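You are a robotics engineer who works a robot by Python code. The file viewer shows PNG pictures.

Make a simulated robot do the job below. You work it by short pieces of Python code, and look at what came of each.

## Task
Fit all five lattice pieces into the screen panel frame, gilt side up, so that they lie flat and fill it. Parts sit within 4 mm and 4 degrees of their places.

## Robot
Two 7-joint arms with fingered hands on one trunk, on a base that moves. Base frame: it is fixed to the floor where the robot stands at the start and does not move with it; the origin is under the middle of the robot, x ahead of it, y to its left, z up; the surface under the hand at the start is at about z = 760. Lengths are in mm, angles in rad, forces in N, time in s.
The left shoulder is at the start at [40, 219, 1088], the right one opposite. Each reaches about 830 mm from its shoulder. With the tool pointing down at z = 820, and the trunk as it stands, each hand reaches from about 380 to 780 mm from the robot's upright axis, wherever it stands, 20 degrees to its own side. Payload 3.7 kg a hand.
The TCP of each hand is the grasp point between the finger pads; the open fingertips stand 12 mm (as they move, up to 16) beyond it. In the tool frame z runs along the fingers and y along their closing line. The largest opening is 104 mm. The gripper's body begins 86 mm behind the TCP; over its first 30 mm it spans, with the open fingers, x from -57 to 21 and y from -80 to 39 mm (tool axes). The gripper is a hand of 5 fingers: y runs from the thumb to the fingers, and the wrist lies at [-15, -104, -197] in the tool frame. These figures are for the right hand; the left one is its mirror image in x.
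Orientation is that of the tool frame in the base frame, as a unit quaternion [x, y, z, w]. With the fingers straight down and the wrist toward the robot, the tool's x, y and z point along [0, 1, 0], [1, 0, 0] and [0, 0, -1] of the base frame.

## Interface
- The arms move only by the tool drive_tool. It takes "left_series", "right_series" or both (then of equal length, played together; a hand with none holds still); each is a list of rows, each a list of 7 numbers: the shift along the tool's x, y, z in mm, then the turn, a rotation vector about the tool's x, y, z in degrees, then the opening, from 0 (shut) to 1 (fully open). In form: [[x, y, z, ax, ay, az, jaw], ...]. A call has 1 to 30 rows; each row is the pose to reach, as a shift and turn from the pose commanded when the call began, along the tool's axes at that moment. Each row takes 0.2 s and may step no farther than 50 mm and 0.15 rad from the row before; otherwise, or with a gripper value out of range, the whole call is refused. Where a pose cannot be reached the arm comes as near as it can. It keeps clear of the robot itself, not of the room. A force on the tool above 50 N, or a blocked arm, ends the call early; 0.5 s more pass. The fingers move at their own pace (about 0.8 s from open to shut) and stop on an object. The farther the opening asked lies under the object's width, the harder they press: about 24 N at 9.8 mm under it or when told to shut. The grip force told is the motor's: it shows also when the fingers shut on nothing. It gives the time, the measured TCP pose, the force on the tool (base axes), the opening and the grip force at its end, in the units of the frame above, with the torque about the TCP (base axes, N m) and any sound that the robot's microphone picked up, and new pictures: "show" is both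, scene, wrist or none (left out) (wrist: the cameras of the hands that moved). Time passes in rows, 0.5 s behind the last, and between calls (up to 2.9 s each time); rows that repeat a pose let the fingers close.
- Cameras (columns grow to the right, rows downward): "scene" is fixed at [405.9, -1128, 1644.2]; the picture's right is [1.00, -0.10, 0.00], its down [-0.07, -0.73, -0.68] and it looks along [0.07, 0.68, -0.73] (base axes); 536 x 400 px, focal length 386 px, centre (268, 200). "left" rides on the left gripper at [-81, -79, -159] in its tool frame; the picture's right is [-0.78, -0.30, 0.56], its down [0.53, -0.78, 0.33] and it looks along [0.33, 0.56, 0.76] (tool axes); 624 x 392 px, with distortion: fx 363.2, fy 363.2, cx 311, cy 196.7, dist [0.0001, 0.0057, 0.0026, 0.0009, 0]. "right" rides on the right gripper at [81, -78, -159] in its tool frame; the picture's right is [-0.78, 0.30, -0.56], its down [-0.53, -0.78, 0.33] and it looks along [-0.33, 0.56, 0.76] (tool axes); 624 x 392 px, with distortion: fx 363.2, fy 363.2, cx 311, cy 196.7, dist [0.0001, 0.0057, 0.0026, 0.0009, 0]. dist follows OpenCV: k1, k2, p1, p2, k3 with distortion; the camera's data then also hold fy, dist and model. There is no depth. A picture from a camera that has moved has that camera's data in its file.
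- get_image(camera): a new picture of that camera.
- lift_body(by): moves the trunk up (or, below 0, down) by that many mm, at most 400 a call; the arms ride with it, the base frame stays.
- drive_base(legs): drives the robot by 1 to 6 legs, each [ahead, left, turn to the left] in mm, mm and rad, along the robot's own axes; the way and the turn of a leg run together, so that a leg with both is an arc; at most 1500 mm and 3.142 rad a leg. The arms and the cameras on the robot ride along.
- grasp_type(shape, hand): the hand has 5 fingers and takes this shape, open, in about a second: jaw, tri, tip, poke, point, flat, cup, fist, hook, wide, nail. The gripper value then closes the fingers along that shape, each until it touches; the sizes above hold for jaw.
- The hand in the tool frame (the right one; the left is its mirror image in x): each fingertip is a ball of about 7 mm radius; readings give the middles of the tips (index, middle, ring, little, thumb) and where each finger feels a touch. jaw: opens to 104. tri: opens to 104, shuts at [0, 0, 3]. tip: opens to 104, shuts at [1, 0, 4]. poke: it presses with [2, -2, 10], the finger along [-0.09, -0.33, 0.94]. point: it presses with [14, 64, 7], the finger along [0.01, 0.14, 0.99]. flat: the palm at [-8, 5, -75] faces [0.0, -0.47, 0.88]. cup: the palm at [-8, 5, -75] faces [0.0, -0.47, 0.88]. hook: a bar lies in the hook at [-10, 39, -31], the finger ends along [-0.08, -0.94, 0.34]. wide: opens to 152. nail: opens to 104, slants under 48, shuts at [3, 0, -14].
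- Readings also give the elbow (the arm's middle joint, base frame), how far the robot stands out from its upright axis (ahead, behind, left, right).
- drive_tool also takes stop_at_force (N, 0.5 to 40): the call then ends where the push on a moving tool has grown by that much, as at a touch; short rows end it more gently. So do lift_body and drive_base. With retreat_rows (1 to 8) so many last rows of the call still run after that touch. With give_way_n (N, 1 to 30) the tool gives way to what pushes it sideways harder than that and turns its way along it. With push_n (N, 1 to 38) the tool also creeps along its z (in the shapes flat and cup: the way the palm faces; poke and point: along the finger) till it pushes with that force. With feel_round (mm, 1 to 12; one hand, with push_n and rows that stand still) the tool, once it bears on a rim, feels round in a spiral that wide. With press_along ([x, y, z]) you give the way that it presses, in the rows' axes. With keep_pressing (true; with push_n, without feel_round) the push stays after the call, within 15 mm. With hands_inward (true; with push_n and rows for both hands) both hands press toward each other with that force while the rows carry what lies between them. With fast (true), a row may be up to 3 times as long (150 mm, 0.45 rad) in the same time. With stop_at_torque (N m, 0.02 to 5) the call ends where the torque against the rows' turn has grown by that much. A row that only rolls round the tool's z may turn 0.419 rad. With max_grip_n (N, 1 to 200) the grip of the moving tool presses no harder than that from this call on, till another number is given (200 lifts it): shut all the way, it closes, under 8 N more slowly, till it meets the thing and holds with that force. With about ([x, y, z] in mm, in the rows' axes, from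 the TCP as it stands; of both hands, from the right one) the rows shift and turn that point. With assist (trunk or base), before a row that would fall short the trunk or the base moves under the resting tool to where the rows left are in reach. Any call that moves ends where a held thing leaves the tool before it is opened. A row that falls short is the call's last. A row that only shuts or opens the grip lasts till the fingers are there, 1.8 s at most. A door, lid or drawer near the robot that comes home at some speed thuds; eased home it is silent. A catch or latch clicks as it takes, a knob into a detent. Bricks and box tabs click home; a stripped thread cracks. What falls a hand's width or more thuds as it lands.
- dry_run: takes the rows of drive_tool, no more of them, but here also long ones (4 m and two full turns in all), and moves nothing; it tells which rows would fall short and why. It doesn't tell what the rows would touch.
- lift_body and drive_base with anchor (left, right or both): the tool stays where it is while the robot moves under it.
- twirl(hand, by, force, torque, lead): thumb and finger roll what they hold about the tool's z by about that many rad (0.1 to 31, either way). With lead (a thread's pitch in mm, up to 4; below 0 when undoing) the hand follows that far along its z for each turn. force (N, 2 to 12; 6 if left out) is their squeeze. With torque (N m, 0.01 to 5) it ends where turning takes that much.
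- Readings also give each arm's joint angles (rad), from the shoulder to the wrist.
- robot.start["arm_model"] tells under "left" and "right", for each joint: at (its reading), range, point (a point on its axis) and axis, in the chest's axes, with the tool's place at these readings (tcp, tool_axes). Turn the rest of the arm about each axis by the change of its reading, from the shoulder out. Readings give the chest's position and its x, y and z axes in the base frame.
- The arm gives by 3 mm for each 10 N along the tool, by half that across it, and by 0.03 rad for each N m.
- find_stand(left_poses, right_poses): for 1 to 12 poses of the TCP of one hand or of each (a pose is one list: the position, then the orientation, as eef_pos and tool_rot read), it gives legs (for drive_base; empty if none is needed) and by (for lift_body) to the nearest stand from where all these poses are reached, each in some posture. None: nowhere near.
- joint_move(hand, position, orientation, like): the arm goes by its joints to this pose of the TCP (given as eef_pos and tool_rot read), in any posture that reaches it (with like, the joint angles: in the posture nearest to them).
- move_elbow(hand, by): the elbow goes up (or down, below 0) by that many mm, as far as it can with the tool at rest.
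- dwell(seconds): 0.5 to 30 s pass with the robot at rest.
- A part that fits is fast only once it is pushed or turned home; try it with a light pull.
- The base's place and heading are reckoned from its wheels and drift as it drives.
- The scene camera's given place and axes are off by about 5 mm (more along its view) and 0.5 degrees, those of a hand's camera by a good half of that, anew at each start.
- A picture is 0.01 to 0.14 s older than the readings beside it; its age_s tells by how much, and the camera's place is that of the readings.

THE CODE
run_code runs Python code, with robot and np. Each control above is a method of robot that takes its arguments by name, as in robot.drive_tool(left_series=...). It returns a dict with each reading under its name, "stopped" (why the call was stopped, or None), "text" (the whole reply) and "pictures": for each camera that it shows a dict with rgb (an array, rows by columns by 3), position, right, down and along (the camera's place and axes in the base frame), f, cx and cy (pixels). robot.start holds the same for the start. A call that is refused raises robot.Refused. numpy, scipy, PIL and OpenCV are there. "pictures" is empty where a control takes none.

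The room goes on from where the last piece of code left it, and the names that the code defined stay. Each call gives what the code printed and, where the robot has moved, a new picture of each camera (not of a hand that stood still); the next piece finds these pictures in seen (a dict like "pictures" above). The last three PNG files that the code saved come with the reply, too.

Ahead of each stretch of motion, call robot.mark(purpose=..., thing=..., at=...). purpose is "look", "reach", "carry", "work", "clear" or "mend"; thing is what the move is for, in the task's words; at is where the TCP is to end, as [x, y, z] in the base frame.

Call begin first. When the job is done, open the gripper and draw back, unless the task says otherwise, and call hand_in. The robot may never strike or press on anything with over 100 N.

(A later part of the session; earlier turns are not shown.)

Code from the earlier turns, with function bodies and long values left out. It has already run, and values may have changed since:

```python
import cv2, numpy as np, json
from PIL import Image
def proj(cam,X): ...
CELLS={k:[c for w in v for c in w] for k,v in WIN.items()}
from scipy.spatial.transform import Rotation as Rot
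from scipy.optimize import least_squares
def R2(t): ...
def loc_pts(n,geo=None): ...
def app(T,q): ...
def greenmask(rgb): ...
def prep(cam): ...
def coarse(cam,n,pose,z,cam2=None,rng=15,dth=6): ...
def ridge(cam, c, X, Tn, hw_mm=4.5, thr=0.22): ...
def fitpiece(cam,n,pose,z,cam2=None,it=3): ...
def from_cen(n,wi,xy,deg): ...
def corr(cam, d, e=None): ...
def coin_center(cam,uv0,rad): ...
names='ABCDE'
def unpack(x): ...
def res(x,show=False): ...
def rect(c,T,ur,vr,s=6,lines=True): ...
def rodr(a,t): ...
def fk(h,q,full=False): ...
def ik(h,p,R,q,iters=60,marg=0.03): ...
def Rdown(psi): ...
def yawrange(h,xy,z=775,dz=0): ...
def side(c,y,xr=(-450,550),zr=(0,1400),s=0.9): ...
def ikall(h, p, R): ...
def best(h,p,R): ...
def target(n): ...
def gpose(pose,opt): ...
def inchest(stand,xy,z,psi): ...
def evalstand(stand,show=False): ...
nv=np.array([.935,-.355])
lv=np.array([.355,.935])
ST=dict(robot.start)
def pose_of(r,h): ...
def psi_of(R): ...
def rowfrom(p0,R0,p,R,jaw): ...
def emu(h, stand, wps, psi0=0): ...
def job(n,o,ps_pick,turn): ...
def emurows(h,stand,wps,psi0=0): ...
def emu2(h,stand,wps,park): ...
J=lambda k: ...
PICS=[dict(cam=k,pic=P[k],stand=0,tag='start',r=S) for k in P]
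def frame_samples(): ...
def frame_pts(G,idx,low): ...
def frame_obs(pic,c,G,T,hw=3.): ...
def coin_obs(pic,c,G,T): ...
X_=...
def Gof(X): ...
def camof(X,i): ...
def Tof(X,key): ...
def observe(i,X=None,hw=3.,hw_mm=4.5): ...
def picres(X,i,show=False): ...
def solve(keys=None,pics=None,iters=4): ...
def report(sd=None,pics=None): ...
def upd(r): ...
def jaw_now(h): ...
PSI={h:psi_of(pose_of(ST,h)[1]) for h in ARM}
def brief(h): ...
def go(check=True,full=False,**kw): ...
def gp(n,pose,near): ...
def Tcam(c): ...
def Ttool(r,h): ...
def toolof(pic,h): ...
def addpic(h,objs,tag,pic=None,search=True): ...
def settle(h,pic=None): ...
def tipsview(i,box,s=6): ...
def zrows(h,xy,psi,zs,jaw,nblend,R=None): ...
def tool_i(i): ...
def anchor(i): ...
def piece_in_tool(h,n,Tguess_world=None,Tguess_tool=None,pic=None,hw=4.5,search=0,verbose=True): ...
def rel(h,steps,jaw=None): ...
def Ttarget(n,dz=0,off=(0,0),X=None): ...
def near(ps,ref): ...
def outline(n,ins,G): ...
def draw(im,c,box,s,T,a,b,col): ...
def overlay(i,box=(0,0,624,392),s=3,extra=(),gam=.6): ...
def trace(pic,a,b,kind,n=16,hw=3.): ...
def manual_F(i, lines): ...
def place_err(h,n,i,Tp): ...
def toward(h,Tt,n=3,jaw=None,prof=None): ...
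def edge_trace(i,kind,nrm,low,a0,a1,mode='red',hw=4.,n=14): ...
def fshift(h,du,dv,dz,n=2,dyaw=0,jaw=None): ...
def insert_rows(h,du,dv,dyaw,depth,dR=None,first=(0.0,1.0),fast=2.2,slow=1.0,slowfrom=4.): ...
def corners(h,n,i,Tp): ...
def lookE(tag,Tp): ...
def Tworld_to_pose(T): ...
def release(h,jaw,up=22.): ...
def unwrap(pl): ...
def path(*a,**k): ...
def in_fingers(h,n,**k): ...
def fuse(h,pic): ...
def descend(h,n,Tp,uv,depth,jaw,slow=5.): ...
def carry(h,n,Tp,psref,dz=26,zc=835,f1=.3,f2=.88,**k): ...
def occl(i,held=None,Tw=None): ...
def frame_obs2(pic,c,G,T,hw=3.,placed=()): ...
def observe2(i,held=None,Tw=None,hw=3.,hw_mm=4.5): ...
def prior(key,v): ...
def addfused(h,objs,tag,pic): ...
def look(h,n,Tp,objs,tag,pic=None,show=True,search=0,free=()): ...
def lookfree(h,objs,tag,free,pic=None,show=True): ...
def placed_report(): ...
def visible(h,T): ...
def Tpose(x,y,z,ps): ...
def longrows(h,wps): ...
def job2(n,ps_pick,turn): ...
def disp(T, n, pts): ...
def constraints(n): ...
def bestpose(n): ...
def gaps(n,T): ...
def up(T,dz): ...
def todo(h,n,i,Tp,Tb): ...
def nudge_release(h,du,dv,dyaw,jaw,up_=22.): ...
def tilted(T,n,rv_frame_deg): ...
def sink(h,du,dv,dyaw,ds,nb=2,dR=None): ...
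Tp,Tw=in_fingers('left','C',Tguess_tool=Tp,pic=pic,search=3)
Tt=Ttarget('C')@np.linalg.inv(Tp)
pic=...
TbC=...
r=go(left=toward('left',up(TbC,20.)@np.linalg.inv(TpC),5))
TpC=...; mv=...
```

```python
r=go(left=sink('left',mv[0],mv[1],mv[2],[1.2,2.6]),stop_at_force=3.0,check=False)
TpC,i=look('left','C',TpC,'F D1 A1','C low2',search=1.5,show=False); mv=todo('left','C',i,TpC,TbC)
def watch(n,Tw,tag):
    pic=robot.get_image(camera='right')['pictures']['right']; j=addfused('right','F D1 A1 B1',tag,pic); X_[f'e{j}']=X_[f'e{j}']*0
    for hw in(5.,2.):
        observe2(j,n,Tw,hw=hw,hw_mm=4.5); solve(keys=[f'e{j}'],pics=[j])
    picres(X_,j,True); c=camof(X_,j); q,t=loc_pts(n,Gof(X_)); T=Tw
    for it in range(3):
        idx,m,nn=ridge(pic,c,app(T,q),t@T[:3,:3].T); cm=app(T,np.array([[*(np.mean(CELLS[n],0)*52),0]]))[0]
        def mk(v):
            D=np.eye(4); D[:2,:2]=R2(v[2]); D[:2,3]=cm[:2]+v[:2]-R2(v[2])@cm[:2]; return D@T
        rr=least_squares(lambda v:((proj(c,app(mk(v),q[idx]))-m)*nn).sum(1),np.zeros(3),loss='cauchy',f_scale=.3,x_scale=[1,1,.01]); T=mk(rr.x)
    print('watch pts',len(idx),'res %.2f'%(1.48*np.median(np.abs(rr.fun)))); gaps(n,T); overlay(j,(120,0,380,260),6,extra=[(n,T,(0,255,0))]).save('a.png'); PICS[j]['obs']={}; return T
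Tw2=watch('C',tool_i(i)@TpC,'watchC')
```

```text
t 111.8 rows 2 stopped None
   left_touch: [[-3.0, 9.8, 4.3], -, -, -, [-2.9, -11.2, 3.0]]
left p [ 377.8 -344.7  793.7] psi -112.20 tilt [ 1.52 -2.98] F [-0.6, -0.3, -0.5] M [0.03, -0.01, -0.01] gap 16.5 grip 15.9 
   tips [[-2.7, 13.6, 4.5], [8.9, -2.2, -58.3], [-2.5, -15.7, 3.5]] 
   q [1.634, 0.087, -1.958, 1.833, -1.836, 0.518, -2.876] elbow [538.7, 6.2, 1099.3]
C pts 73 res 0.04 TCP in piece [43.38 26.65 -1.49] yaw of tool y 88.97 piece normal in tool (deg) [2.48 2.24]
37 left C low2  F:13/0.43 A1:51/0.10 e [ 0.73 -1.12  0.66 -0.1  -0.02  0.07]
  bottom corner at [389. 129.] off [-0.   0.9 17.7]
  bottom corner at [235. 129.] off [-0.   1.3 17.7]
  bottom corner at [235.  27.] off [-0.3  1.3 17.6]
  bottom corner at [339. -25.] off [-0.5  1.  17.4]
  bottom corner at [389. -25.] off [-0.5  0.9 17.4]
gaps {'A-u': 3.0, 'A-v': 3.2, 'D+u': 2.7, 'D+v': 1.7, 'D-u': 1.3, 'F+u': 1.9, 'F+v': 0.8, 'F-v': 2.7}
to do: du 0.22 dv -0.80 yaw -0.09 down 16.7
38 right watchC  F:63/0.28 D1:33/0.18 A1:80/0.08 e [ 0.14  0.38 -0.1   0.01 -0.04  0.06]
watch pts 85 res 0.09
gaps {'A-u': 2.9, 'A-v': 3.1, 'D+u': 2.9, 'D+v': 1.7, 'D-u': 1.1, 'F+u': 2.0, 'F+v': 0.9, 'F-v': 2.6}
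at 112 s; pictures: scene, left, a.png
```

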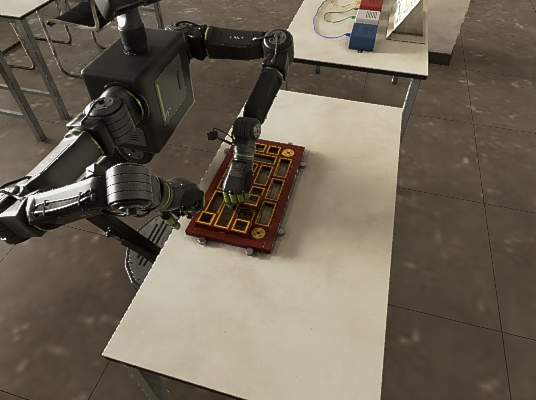

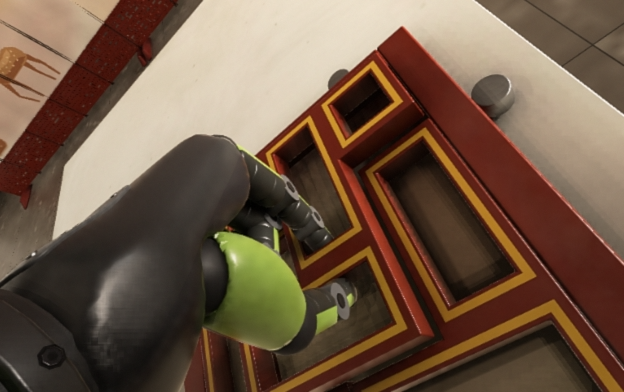

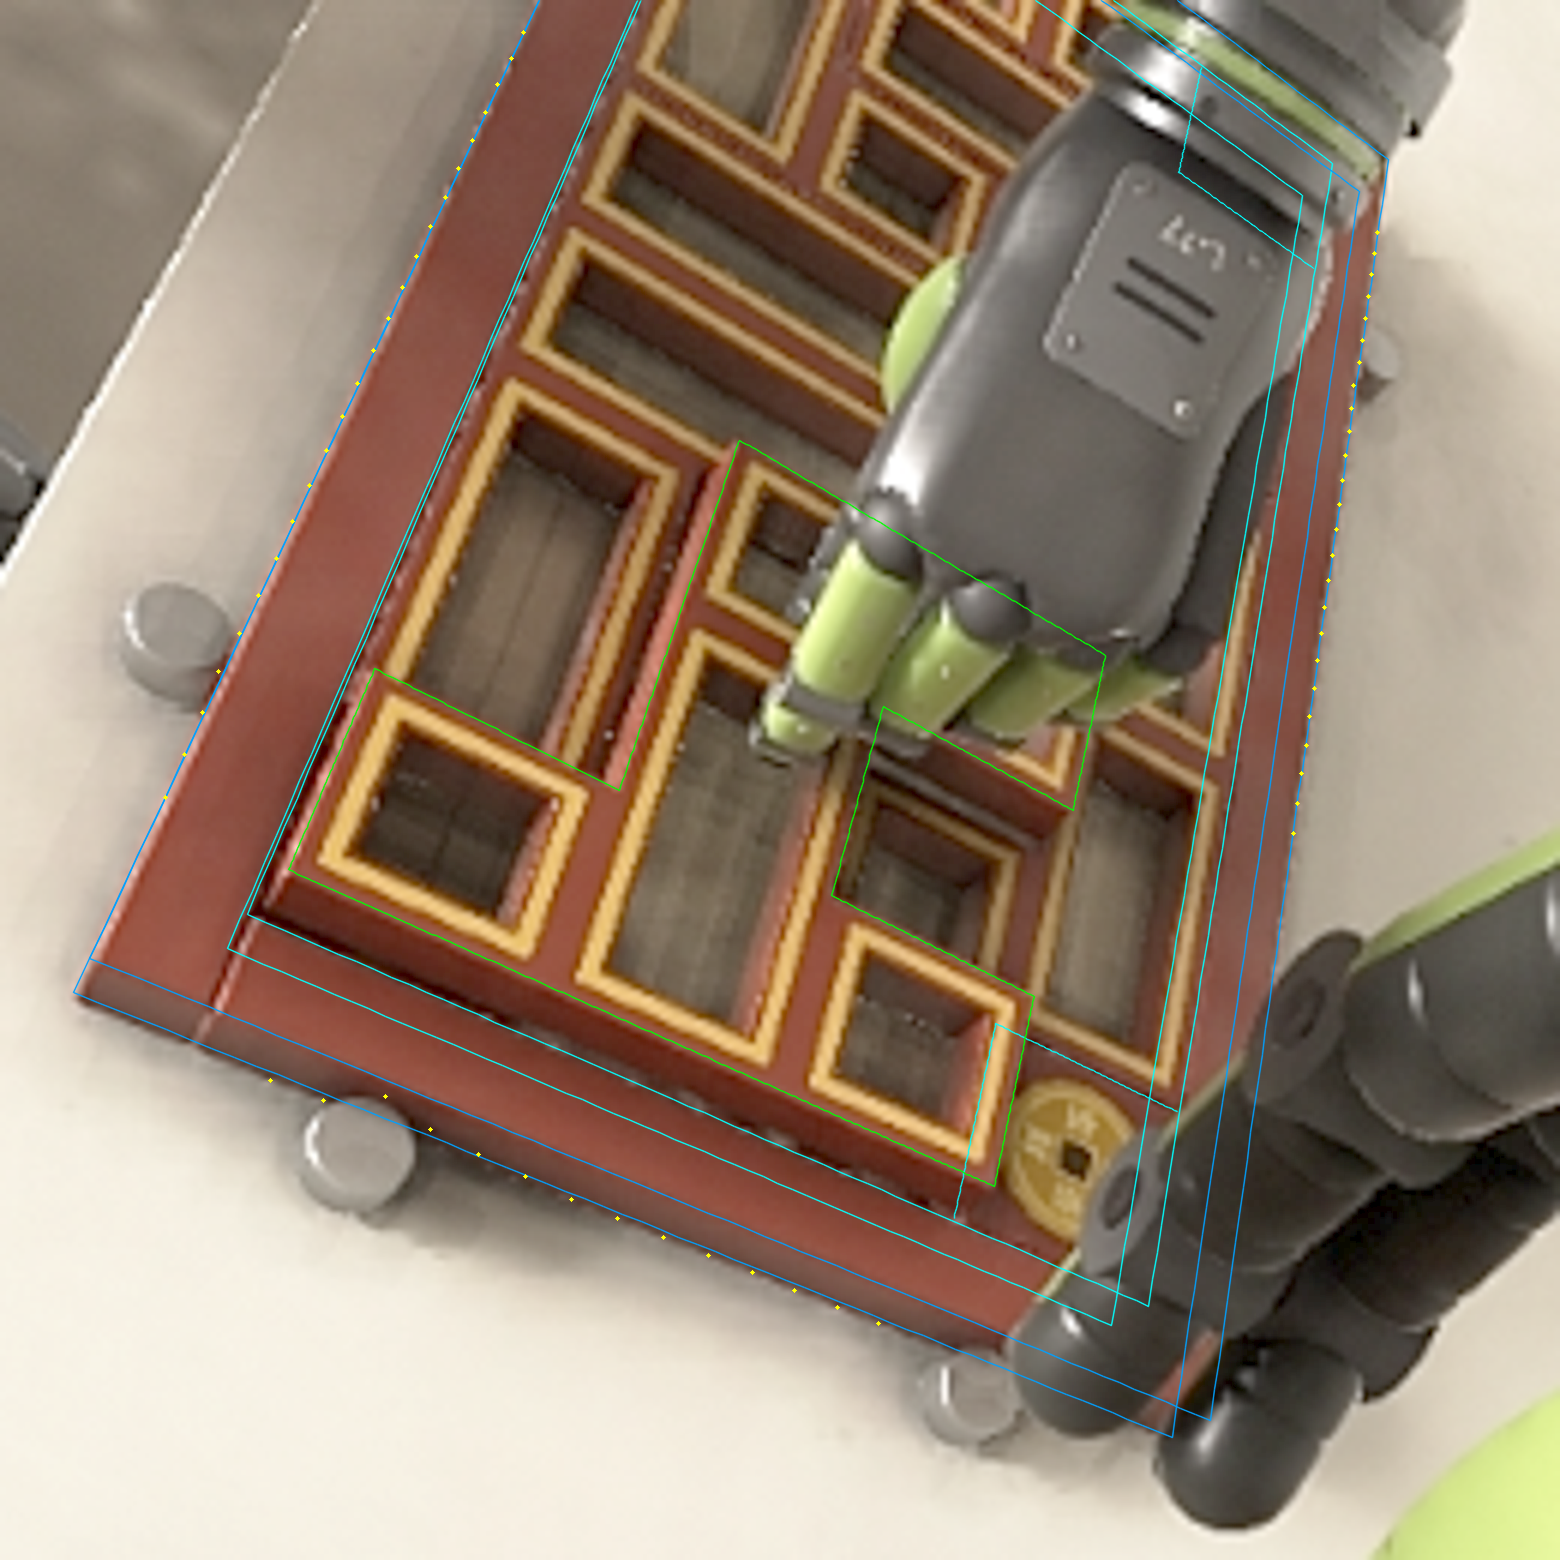

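```python
r=go(left=insert_rows('left',0.3,-0.7,-0.05,mv[3],first=(0.3,1.2),fast=2.2,slowfrom=3.),stop_at_force=3.5)
TpC,i=look('left','C',TpC,'F D1 A1','C down',search=1.5); mv=todo('left','C',i,TpC,TbC)
```

```text
t 115.0 rows 13 stopped stopped in row 13 (left hand): the force on the tool changed by as much as was asked; the commanded pose now lies on the row's line, as far along as the tool got
   left_touch: [[-2.5, 10.6, 4.5], -, -, -, [-2.0, -10.6, 3.9]]
left p [ 377.2 -345.3  777.8] psi -112.20 tilt [ 1.52 -2.98] F [0.9, -0.1, 0.5] M [0.08, 0.0, 0.01] gap 15.1 grip 15.9 
   tips [[-2.7, 13.6, 4.5], [8.9, -2.2, -58.3], [-2.1, -15.8, 2.5]] 
   q [1.595, 0.08, -1.976, 1.815, -1.888, 0.508, -2.859] elbow [540.3, 3.1, 1089.7]
C pts 74 res 0.04 TCP in piece [43.74 26.51 -1.39] yaw of tool y 88.98 piece normal in tool (deg) [2.5  2.14]
39 left C down  F:22/0.20 A1:32/0.05 e [ 0.07 -1.79  0.18 -0.05 -0.03  0.  ]
  bottom corner at [389. 129.] off [ 1.  -0.2  0.5]
  bottom corner at [235. 129.] off [1.  0.4 0.2]
  bottom corner at [235.  27.] off [0.7 0.4 0.2]
  bottom corner at [339. -25.] off [ 0.4 -0.   0.4]
  bottom corner at [389. -25.] off [ 0.4 -0.2  0.5]
gaps {'A-u': 3.9, 'A-v': 2.2, 'D+u': 1.7, 'D+v': 2.6, 'D-u': 2.3, 'F+u': 0.8, 'F+v': 1.9, 'F-v': 1.6}
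to do: du -0.79 dv 0.19 yaw -0.02 down -0.5
at 115 s; pictures: scene, left, a.png
```

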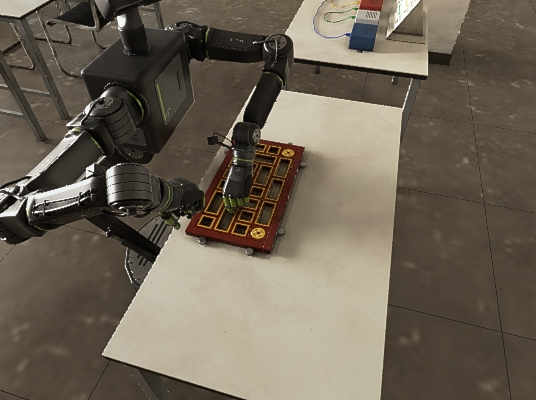

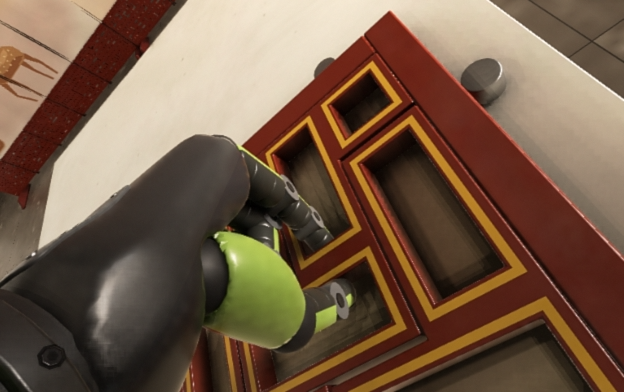

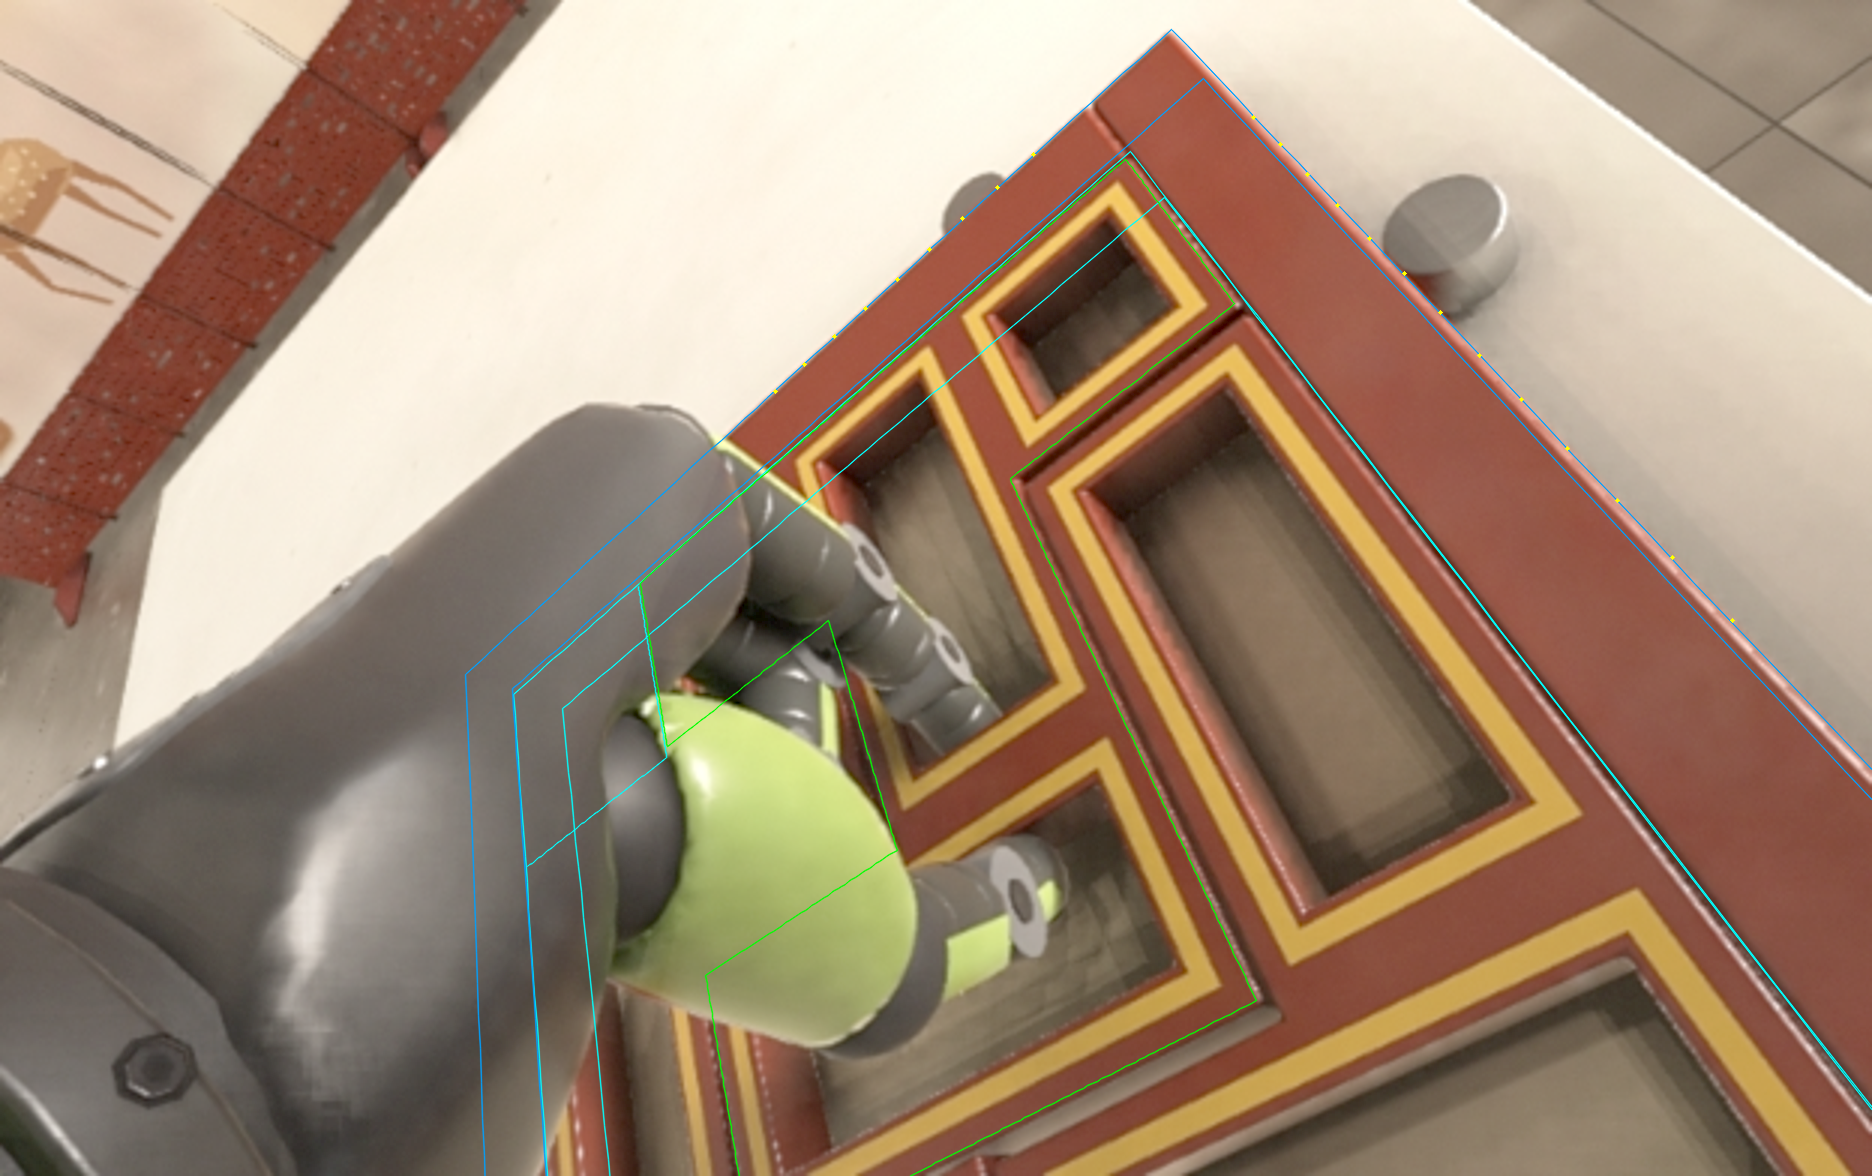

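```python
X_['C1']=Tworld_to_pose(tool_i(i)@TpC)
pe=np.array([*(470*nv+250*lv),1000.])
robot.mark(purpose='clear',thing='lattice piece C',at=[*map(float,pe)])
r=go(left=release('left',.30,up=26),check=False)
p0=np.array(ST['left_eef_pos']); ps0=PSI['left']
pl=path('left',[[*(p0+(pe-p0)*.08)[:2],850,ps0+2],[*pe,-90]],1.,jawspan=(.25,.9))
pr=rel('right',[[0,0,0]]*len(pl['rows'])); 
for k,row in enumerate(pr['rows']): row[6]=float(.18+.82*np.clip((k+1)/len(pr['rows'])*1.3-.2,0,1))
pr['jaw']=1.
r=go(left=pl,right=pr)
PLACED=list('EDBAC')
for o in PICS:
    if 'obs' in o:
        for n in names: o['obs'].pop(n+'1',None)
objs='F A1 B1 C1 D1 E1'; fr=[n+'1' for n in names]
ia=lookfree('right',objs,'final R',[],show=False); ib=lookfree('left',objs,'final L',[],show=False)
for rep in range(2):
    solve(keys=fr+[f'e{ia}',f'e{ib}'],pics=[ia,ib]); observe2(ia,hw=2.); observe2(ib,hw=2.)
picres(X_,ia,True); picres(X_,ib,True); placed_report()
for j in(ia,ib):
    h=PICS[j]['cam']; c=camof(X_,j)
    for n in names:
        ob=PICS[j]['obs'].get(n+'1')
        if ob is None or len(ob[0])<70: continue
        idx,m,nn=ob; q,_=loc_pts(n,Gof(X_)); T=Tof(X_,n+'1'); cm=np.array([*(np.mean(CELLS[n],0)*52),0])
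        def mk(v):
            D=np.eye(4); D[:3,:3]=Rot.from_rotvec(v[3:]).as_matrix(); D[:3,3]=v[:3]+cm-D[:3,:3]@cm; return T@D
        rr=least_squares(lambda v:((proj(c,app(mk(v),q[idx]))-m)*nn).sum(1),np.zeros(6),loss='cauchy',f_scale=.3,x_scale=[1,1,1,.01,.01,.01])
        print(h,n,'height vs frame top %.1f'%(T[2,3]+rr.x[2]-Gof(X_)['zf']),'tilt deg',np.degrees(rr.x[3:5]).round(2))
Image.fromarray(rect(camof(X_,ia),Tof(X_,'F'),(-70,430),(-70,225),3,lines=False)).save('a.png')
Image.fromarray(rect(camof(X_,ib),Tof(X_,'F'),(-70,430),(-70,225),3,lines=False)).save('b.png')
```

```text
t 116.8 rows 4 stopped None
left p [ 377.  -345.2  804. ] psi -112.20 tilt [ 1.63 -3.  ] F [0.4, 0.1, 0.1] M [0.02, -0.02, -0.03] gap 30.4 grip 0.0 
   tips [[0.1, 23.6, 3.8], [9.3, -2.7, -46.5], [-1.2, -24.2, 2.8]] 
   q [1.651, 0.093, -1.943, 1.845, -1.819, 0.529, -2.878] elbow [537.9, 5.0, 1106.4]
NOT RUN: left hand would fall short: row 7, 8, 9, 10, 11, 12, 13, 14, 15 (row 7: joint 7 at its end (1 is at the shoulder); short by 24.0 mm and 0.017 rad; another posture of the arm reaches the last pose; with assist the robot looks for a place from which the rows are in reach)
left fingertips at the last pose, as now bent (base frame): [[527.0, 45.0, 994.0], [536.0, 72.0, 1045.0], [552.0, 75.0, 1054.0], [565.0, 76.0, 1060.0], [526.0, 92.0, 995.0]]
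right fingertips at the last pose, as now bent (base frame): [[271.0, -565.0, 1013.0], [286.0, -574.0, 1013.0], [287.0, -602.0, 1072.0], [296.0, -610.0, 1079.0], [260.0, -598.0, 1014.0]]
40 right final R  F:64/0.52 A1:96/0.11 C1:94/0.21 D1:56/0.30 E1:36/0.15 e [-0.92  0.97  0.12 -0.01 -0.06 -0.07]
41 left final L  F:25/0.57 A1:51/0.33 C1:59/0.39 e [ 0.01 -0.61  0.58 -0.02 -0.08 -0.02]
40 right final R  F:61/0.17 A1:96/0.07 C1:94/0.06 D1:56/0.06 E1:36/0.13 e [ 0.48  0.61  0.04  0.04 -0.02  0.03]
41 left final L  F:25/0.25 A1:51/0.06 C1:59/0.03 e [ 0.46 -0.13  1.09  0.   -0.07  0.03]
A {(3, 0): [-2.0, 0.1], (3, 1): [-2.0, 0.1], (4, 0): [-2.0, 0.1], (4, 1): [-2.0, 0.1], (5, 0): [-2.0, 0.1], (6, 0): [-2.0, 0.2]} yaw 0.02
B {(1, 1): [-0.3, -0.6], (1, 2): [-0.5, -0.6], (1, 3): [-0.8, -0.6], (2, 3): [-0.8, -0.3], (2, 2): [-0.5, -0.3], (3, 2): [-0.5, -0.1]} yaw 0.26
C {(7, 2): [0.2, 0.9], (7, 1): [0.2, 0.9], (6, 1): [0.2, 0.9], (7, 0): [0.2, 0.9], (5, 2): [0.2, 0.9], (5, 1): [0.2, 0.9]} yaw -0.00
D {(6, 2): [0.1, 1.2], (4, 2): [0.1, 0.7], (6, 3): [-0.2, 1.2], (5, 3): [-0.1, 1.0], (4, 3): [-0.1, 0.7], (3, 3): [-0.1, 0.4]} yaw 0.29
E {(2, 0): [-1.2, -0.3], (1, 0): [-1.2, -0.5], (0, 0): [-1.2, -0.7], (0, 1): [-1.4, -0.7], (0, 2): [-1.6, -0.7], (2, 1): [-1.4, -0.3]} yaw 0.19
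right A height vs frame top 0.6 tilt deg [0.06 0.1 ]
right C height vs frame top 0.7 tilt deg [-0.11 -0.09]
at 117 s; pictures: scene, left, a.png, b.png
```

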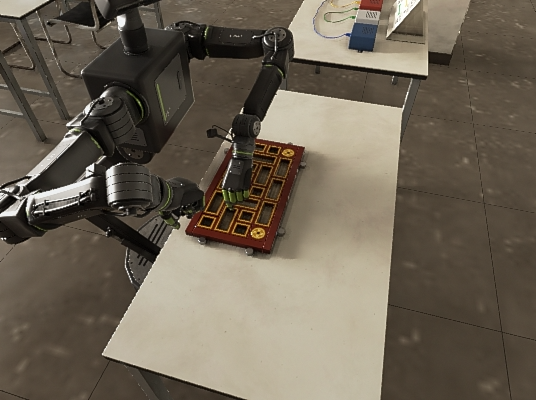

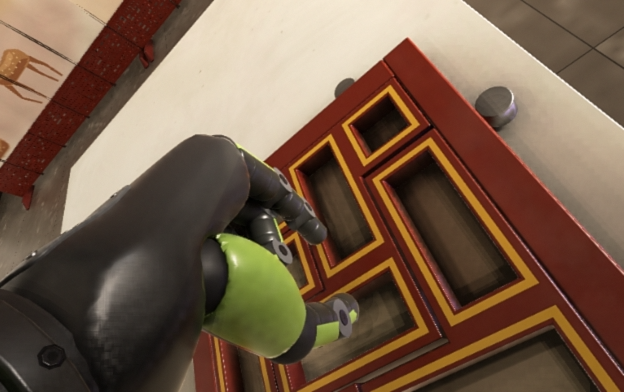

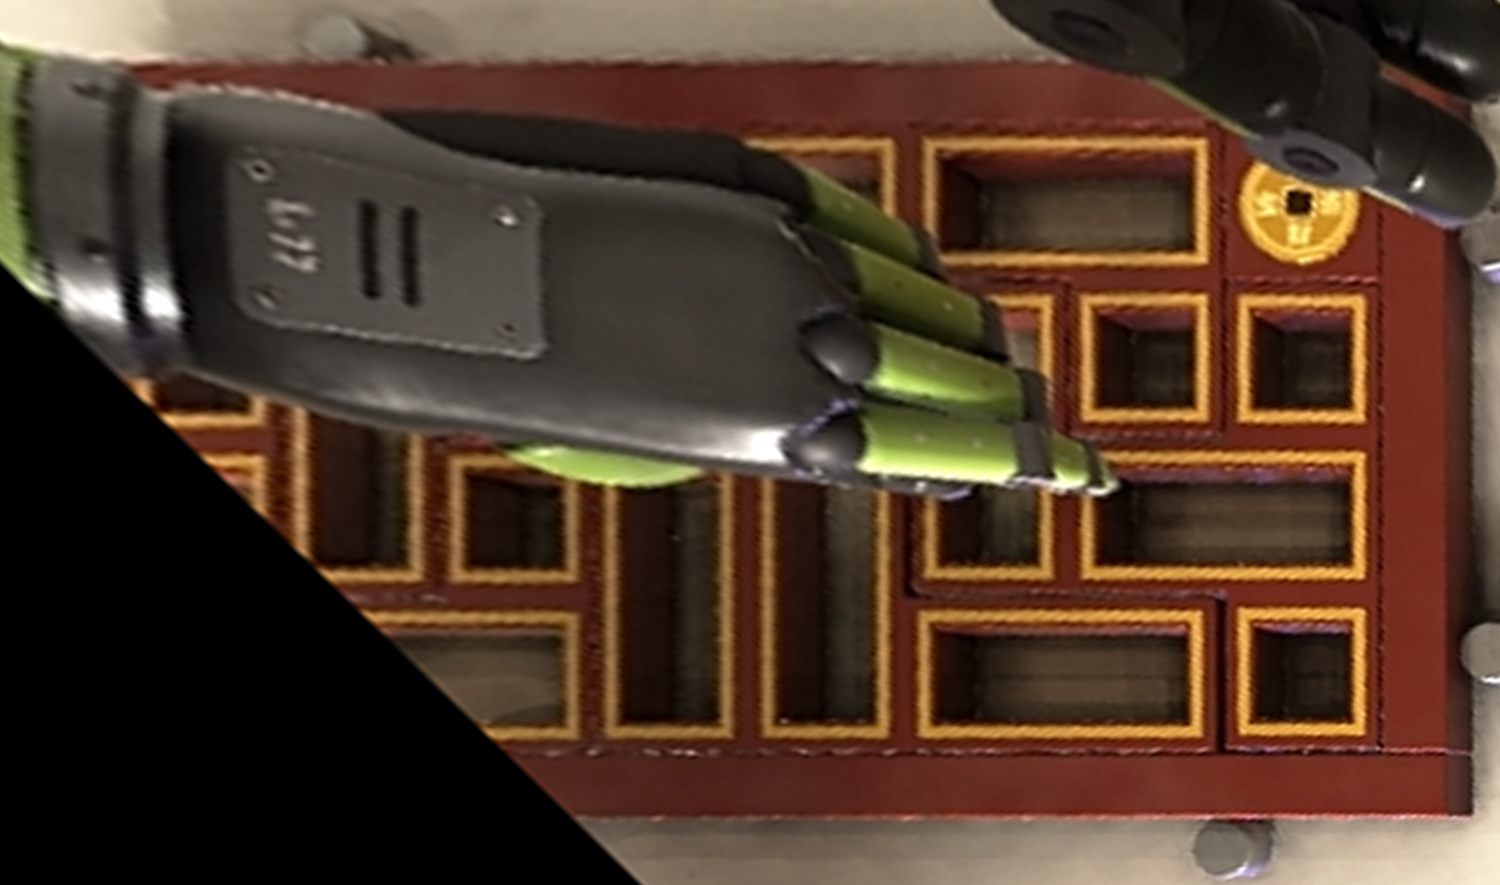

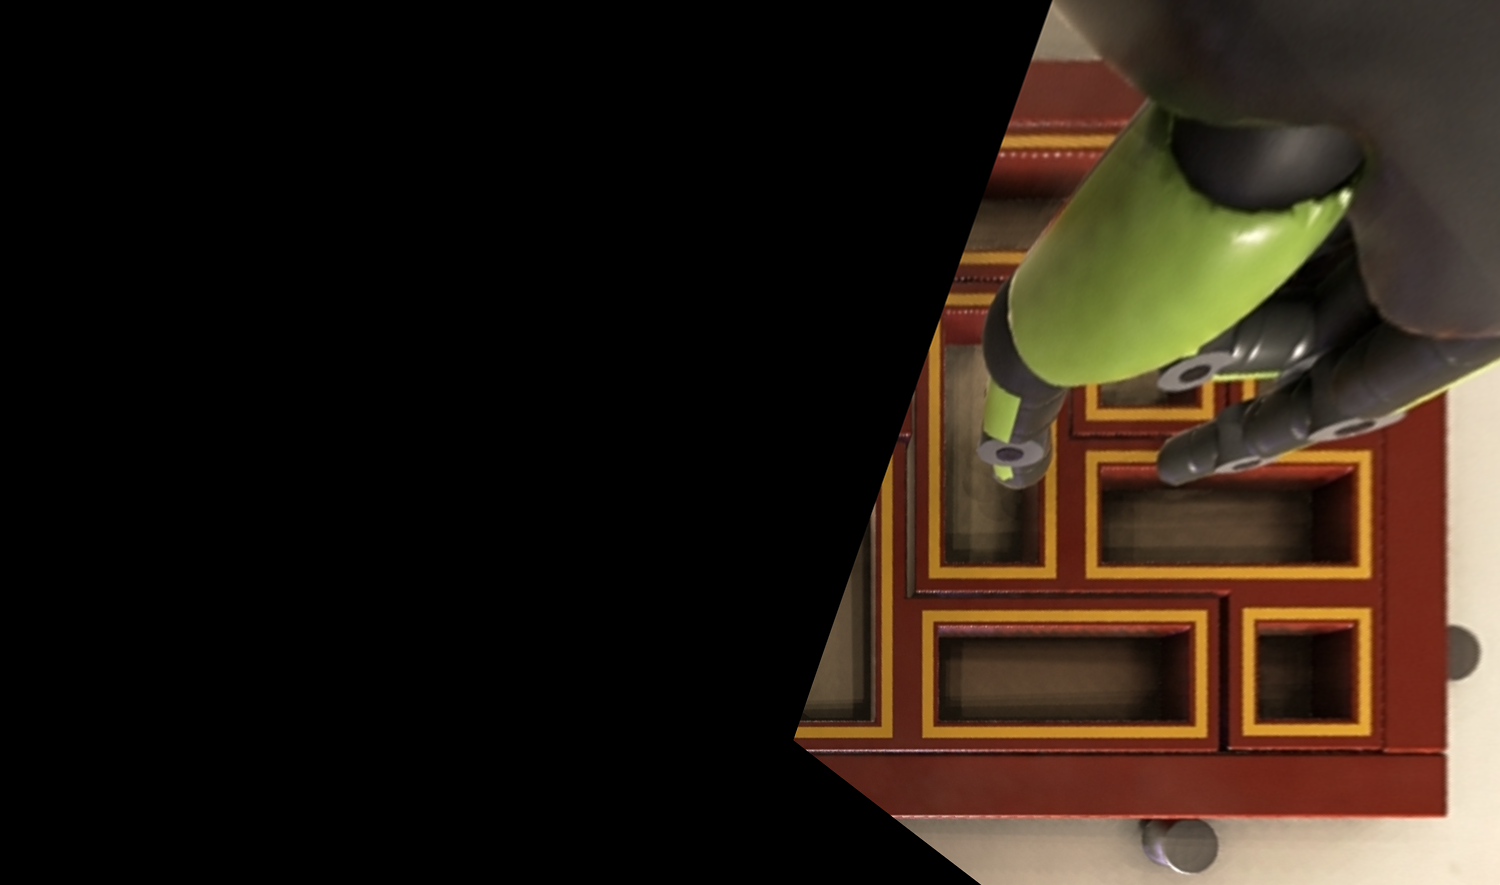

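```python
pe=np.array([*(470*nv+170*lv),1010.]); print(visible('left',Tpose(*pe,-35)))
robot.mark(purpose='clear',thing='lattice piece C',at=[*map(float,pe)])
p0=np.array(ST['left_eef_pos']); ps0=PSI['left']
pl=path('left',[[*(p0+(pe-p0)*.08)[:2],850,ps0+12],[*pe,-35]],1.,jawspan=(.25,.9))
pr=rel('right',[[0,0,0]]*len(pl['rows']))
for k,row in enumerate(pr['rows']): row[6]=float(.18+.82*np.clip((k+1)/len(pr['rows'])*1.3-.2,0,1))
pr['jaw']=1.
r=go(left=pl,right=pr)
if r is not None:
    ic=lookfree('right',objs,'final R2',[],show=False); id_=lookfree('left',objs,'final L2',[],show=False); js=[ib,ic,id_]
    for rep in range(2):
        solve(keys=fr+[f'e{j}' for j in js],pics=js); observe2(ic,hw=2.); observe2(id_,hw=2.)
    for j in js: picres(X_,j,True)
    placed_report()
    for j in(ic,id_):
        h=PICS[j]['cam']; c=camof(X_,j)
        for n in names:
            ob=PICS[j]['obs'].get(n+'1')
            if ob is None or len(ob[0])<60: continue
            idx,m,nn=ob; q,_=loc_pts(n,Gof(X_)); T=Tof(X_,n+'1'); cm=np.array([*(np.mean(CELLS[n],0)*52),0])
            def mk(v):
                D=np.eye(4); D[:3,:3]=Rot.from_rotvec(v[3:]).as_matrix(); D[:3,3]=v[:3]+cm-D[:3,:3]@cm; return T@D
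            rr=least_squares(lambda v:((proj(c,app(mk(v),q[idx]))-m)*nn).sum(1),np.zeros(6),loss='cauchy',f_scale=.3,x_scale=[1,1,1,.01,.01,.01])
            print(h,n,'height vs frame top %.1f'%(T[2,3]+rr.x[2]-Gof(X_)['zf']),'tilt deg',np.degrees(rr.x[3:5]).round(2))
    Image.fromarray(rect(camof(X_,ic),Tof(X_,'F'),(-70,430),(-70,225),3,lines=False)).save('a.png')
    Image.fromarray(rect(camof(X_,id_),Tof(X_,'F'),(-70,430),(-70,225),3,lines=False)).save('b.png')
```

```text
oooooo.. oooo.... ooo..... oo...... 
NOT RUN: left hand would fall short: row 10, 11, 12 (row 10: joint 4 at its end (1 is at the shoulder); short by 22.0 mm and 0.052 rad; the last pose is in reach with the trunk moved by -50.0 mm; with assist the robot looks for a place from which the rows are in reach)
left fingertips at the last pose, as now bent (base frame): [[518.0, -20.0, 1005.0], [501.0, 3.0, 1056.0], [508.0, 18.0, 1065.0], [514.0, 28.0, 1071.0], [479.0, 6.0, 1006.0]]
right fingertips at the last pose, as now bent (base frame): [[271.0, -565.0, 1013.0], [286.0, -574.0, 1013.0], [287.0, -602.0, 1072.0], [296.0, -610.0, 1079.0], [260.0, -598.0, 1014.0]]
at 117 s; pictures: scene
```

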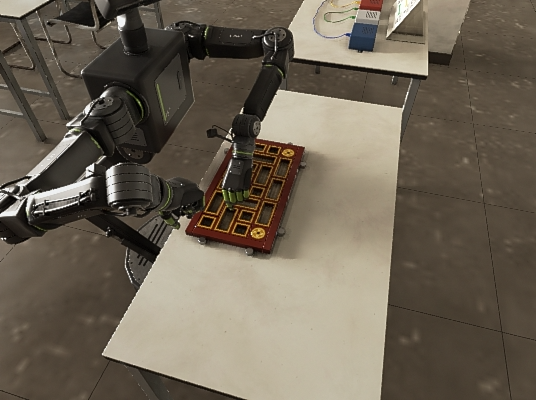

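```python
for n_,l_,z,ps in[(560,150,1000,-45),(580,150,1000,-35),(600,130,1000,-25),(600,100,980,-20)]:
    pe=np.array([*(n_*nv+l_*lv),z]); pl=path('left',[[*(p0+(pe-p0)*.08)[:2],850,ps0+12],[*pe,ps]],1.,jawspan=(.25,.9))
    t=robot.dry_run(left_series=pl['rows'])['text']; print(n_,l_,z,ps,visible('left',Tpose(*pe,ps)),t[:90])
    if t.startswith('every'): break
robot.mark(purpose='clear',thing='lattice piece C',at=[*map(float,pe)])
pr=rel('right',[[0,0,0]]*len(pl['rows']))
for k,row in enumerate(pr['rows']): row[6]=float(.18+.82*np.clip((k+1)/len(pr['rows'])*1.3-.2,0,1))
pr['jaw']=1.
r=go(left=pl,right=pr)
if r is not None:
    ic=lookfree('right',objs,'final R2',[],show=False); id_=lookfree('left',objs,'final L2',[],show=False); js=[ib,ic,id_]
    for rep in range(2):
        solve(keys=fr+[f'e{j}' for j in js],pics=js); observe2(ic,hw=2.); observe2(id_,hw=2.)
    for j in js: picres(X_,j,True)
    placed_report()
    for j in(ic,id_):
        h=PICS[j]['cam']; c=camof(X_,j)
        for n in names:
            ob=PICS[j]['obs'].get(n+'1')
            if ob is None or len(ob[0])<60: continue
            idx,m,nn=ob; q,_=loc_pts(n,Gof(X_)); T=Tof(X_,n+'1'); cm=np.array([*(np.mean(CELLS[n],0)*52),0])
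            def mk(v):
                D=np.eye(4); D[:3,:3]=Rot.from_rotvec(v[3:]).as_matrix(); D[:3,3]=v[:3]+cm-D[:3,:3]@cm; return T@D
            rr=least_squares(lambda v:((proj(c,app(mk(v),q[idx]))-m)*nn).sum(1),np.zeros(6),loss='cauchy',f_scale=.3,x_scale=[1,1,1,.01,.01,.01])
            print(h,n,'height vs frame top %.1f'%(T[2,3]+rr.x[2]-Gof(X_)['zf']),'tilt deg',np.degrees(rr.x[3:5]).round(2))
    Image.fromarray(rect(camof(X_,ic),Tof(X_,'F'),(-70,430),(-70,225),3,lines=False)).save('a.png')
    Image.fromarray(rect(camof(X_,id_),Tof(X_,'F'),(-70,430),(-70,225),3,lines=False)).save('b.png')
```

```text
560 150 1000 -45 ooooo... ooo..... oo...... ........  every row is in reach
left fingertips at the last pose, as now bent (base frame): [[593.0,
t 120.6 rows 13 stopped None
left p [574.7 -57.2 999.5] psi -44.97 tilt [-0.11 -0.04] F [-0.5, -1.1, 0.1] M [-0.02, 0.02, 0.01] gap 104.3 grip 0.1 
   tips [[0.1, 57.7, 1.7], [9.3, -2.7, -46.5], [0.8, -58.8, 1.8]] 
   q [2.121, 1.108, -1.778, 2.231, -1.621, 1.148, -2.4] elbow [459.0, 316.1, 1164.0]
right p [ 270.3 -583.9 1016.8] psi 58.20 tilt [0.24 0.41] F [0.0, 0.3, -0.5] M [0.01, 0.02, -0.03] gap 94.9 grip 0.2 
   tips [[8.4, 59.1, 3.3], [-9.2, 59.3, 3.9], [0.3, -59.0, 1.7]] 
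   q [1.686, 1.681, -1.246, 1.791, 2.274, -1.716, -1.044] elbow [-31.0, -603.8, 1090.0]
42 right final R2  coin0:0.27 F:66/0.19 A1:108/0.07 B1:69/0.15 C1:112/0.08 D1:103/0.09 E1:46/0.17 e [ 1.   -0.4   0.73  0.06  0.01  0.11]
43 left final L2  coin0:0.18 F:42/0.16 B1:85/0.18 D1:39/0.18 E1:38/1.01 e [ 0.82 -0.07  0.88  0.04 -0.01  0.11]
41 left final L  F:25/0.23 A1:51/0.07 C1:59/0.05 e [ 0.2  -0.51  1.07  0.01 -0.08  0.06]
42 right final R2  coin0:0.22 F:66/0.22 A1:108/0.06 B1:68/0.12 C1:112/0.05 D1:103/0.07 E1:46/0.08 e [ 0.46 -0.83  0.45  0.08 -0.04  0.11]
43 left final L2  coin0:0.17 F:42/0.16 B1:85/0.04 D1:39/0.08 E1:38/0.04 e [ 0.76  0.17  0.88 -0.02 -0.01  0.11]
A {(3, 0): [-1.6, -0.0], (3, 1): [-1.6, -0.0], (4, 0): [-1.6, -0.0], (4, 1): [-1.6, -0.0], (5, 0): [-1.6, 0.0], (6, 0): [-1.6, 0.1]} yaw 0.05
B {(1, 1): [-0.4, -0.4], (1, 2): [-0.6, -0.4], (1, 3): [-0.8, -0.4], (2, 3): [-0.8, -0.2], (2, 2): [-0.6, -0.2], (3, 2): [-0.6, -0.0]} yaw 0.21
C {(7, 2): [0.6, 0.8], (7, 1): [0.6, 0.8], (6, 1): [0.6, 0.8], (7, 0): [0.6, 0.8], (5, 2): [0.6, 0.8], (5, 1): [0.6, 0.8]} yaw 0.01
D {(6, 2): [0.6, 1.1], (4, 2): [0.6, 0.7], (6, 3): [0.4, 1.1], (5, 3): [0.4, 0.9], (4, 3): [0.4, 0.7], (3, 3): [0.4, 0.5]} yaw 0.24
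E {(2, 0): [-0.5, -0.5], (1, 0): [-0.5, -0.6], (0, 0): [-0.5, -0.8], (0, 1): [-0.6, -0.8], (0, 2): [-0.8, -0.8], (2, 1): [-0.6, -0.5]} yaw 0.12
right A height vs frame top 0.3 tilt deg [-0.05  0.05]
right B height vs frame top -0.1 tilt deg [0.25 0.05]
right C height vs frame top 0.9 tilt deg [-0.01 -0.14]
right D height vs frame top 0.5 tilt deg [-0.06  0.  ]
left B height vs frame top 0.8 tilt deg [ 0.1  -0.15]
at 121 s; pictures: scene, right, left, a.png, b.png
```

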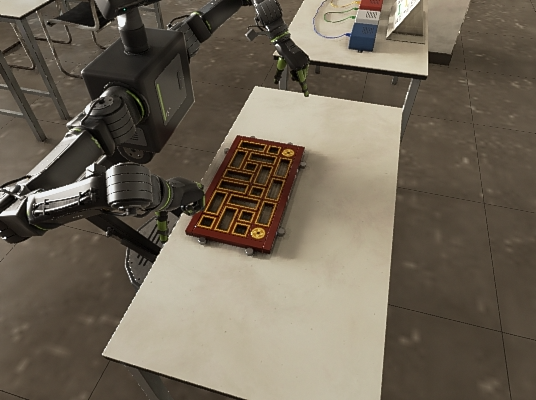

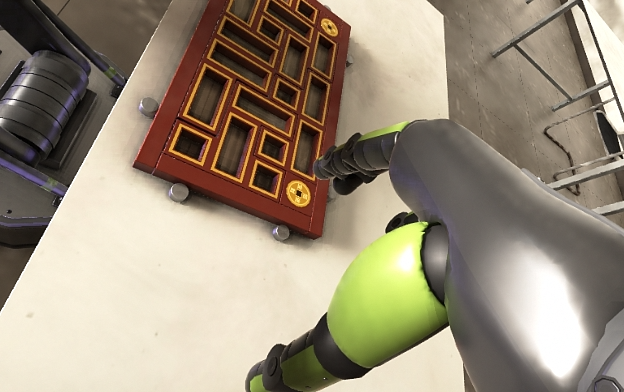

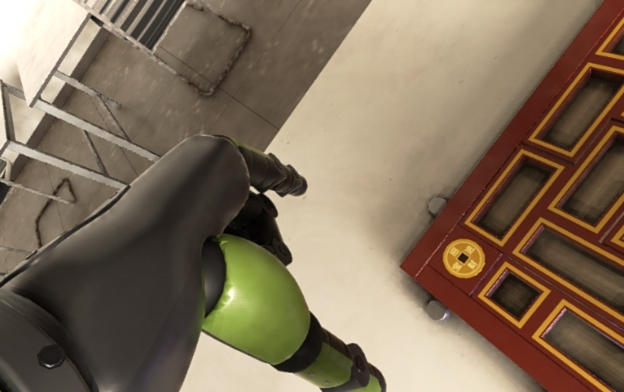

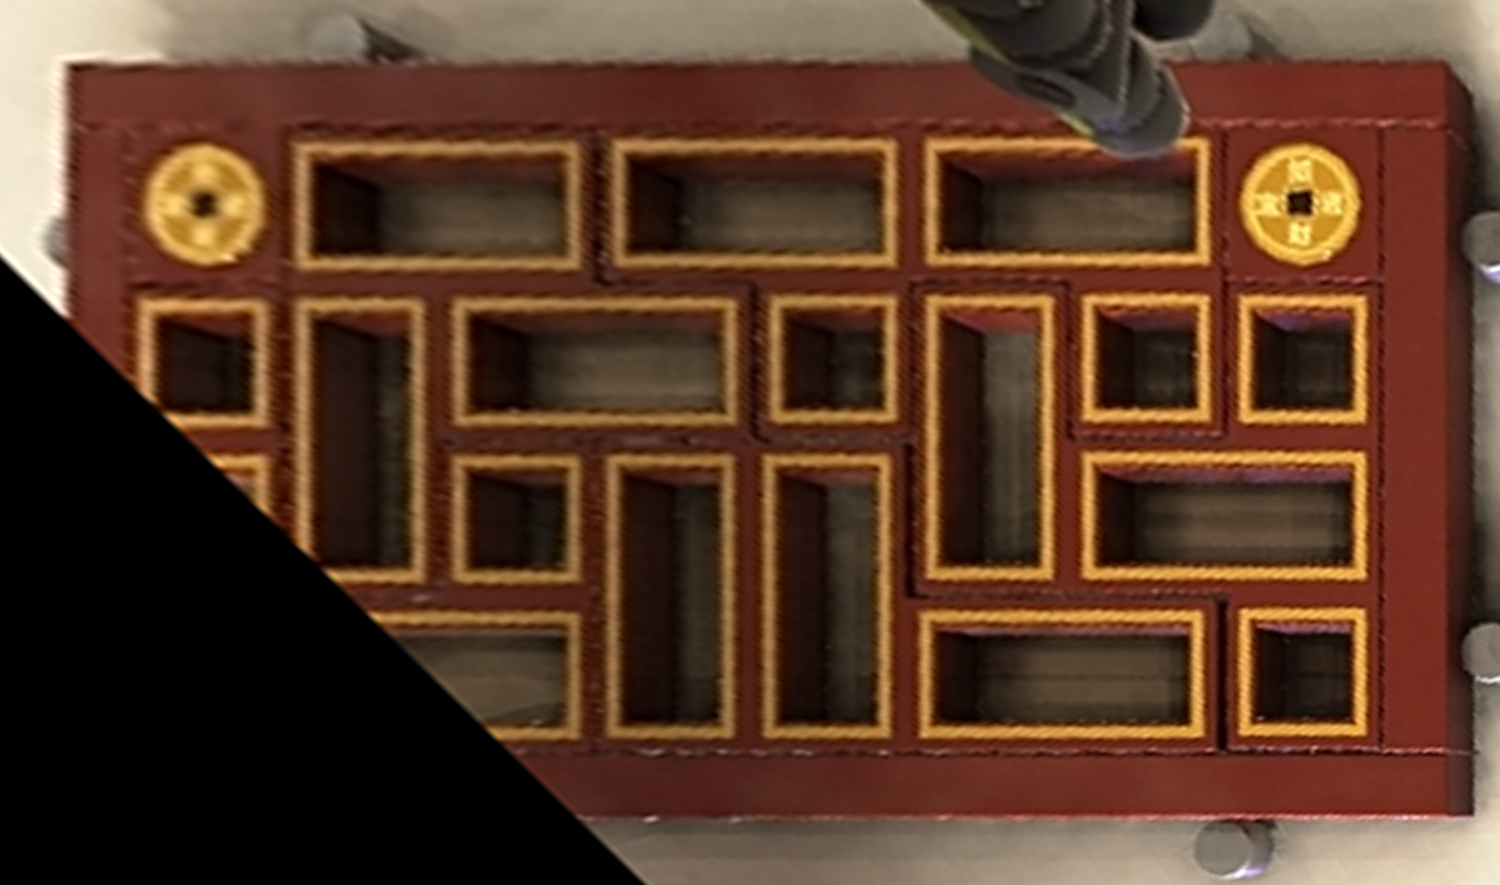

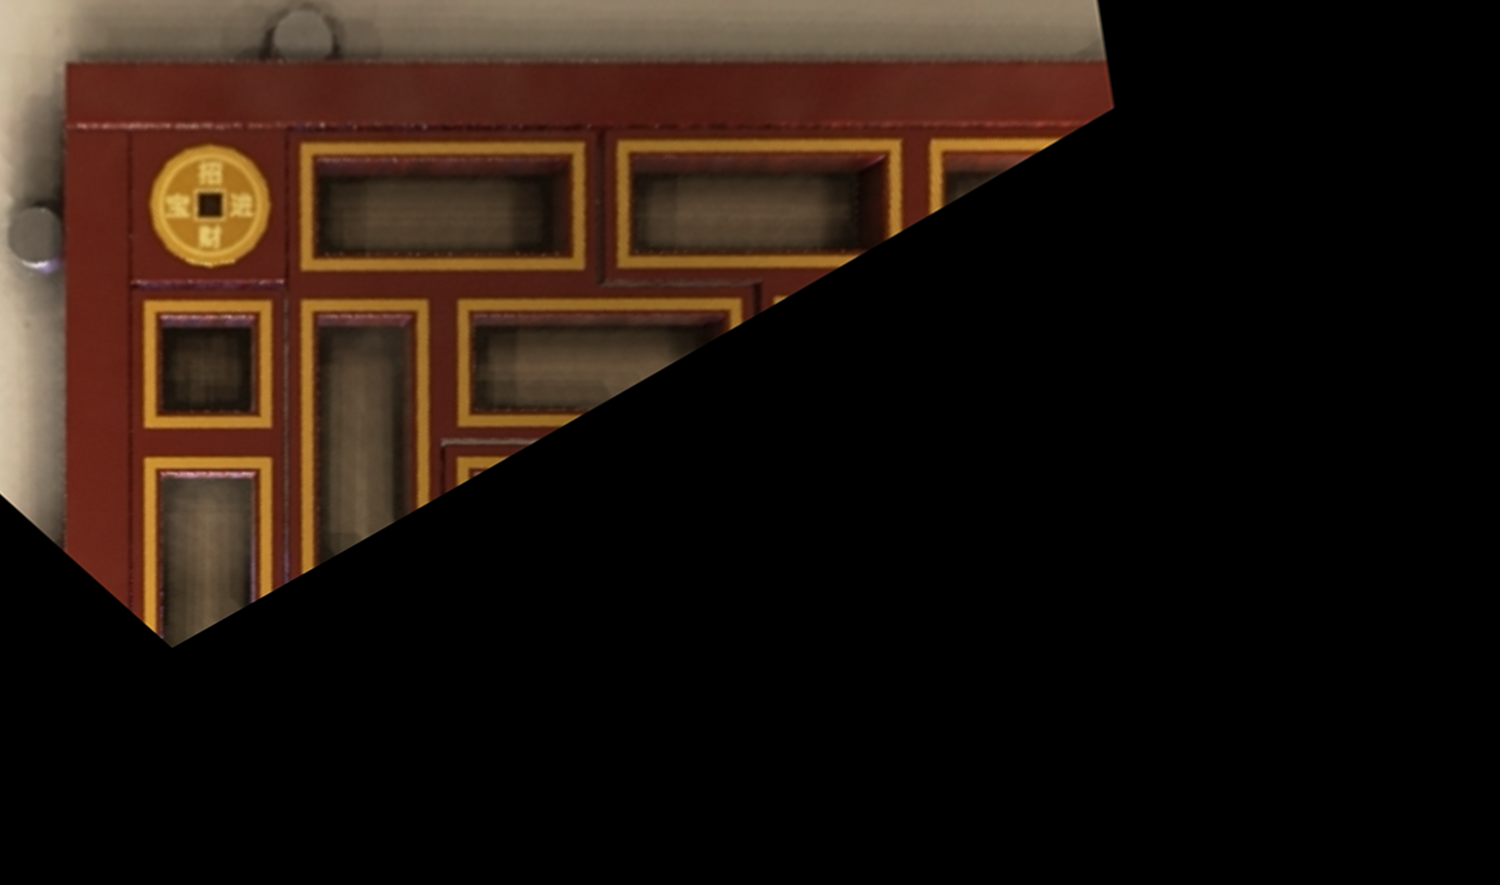

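Request:
hand_in()

```text
Handed in.
```

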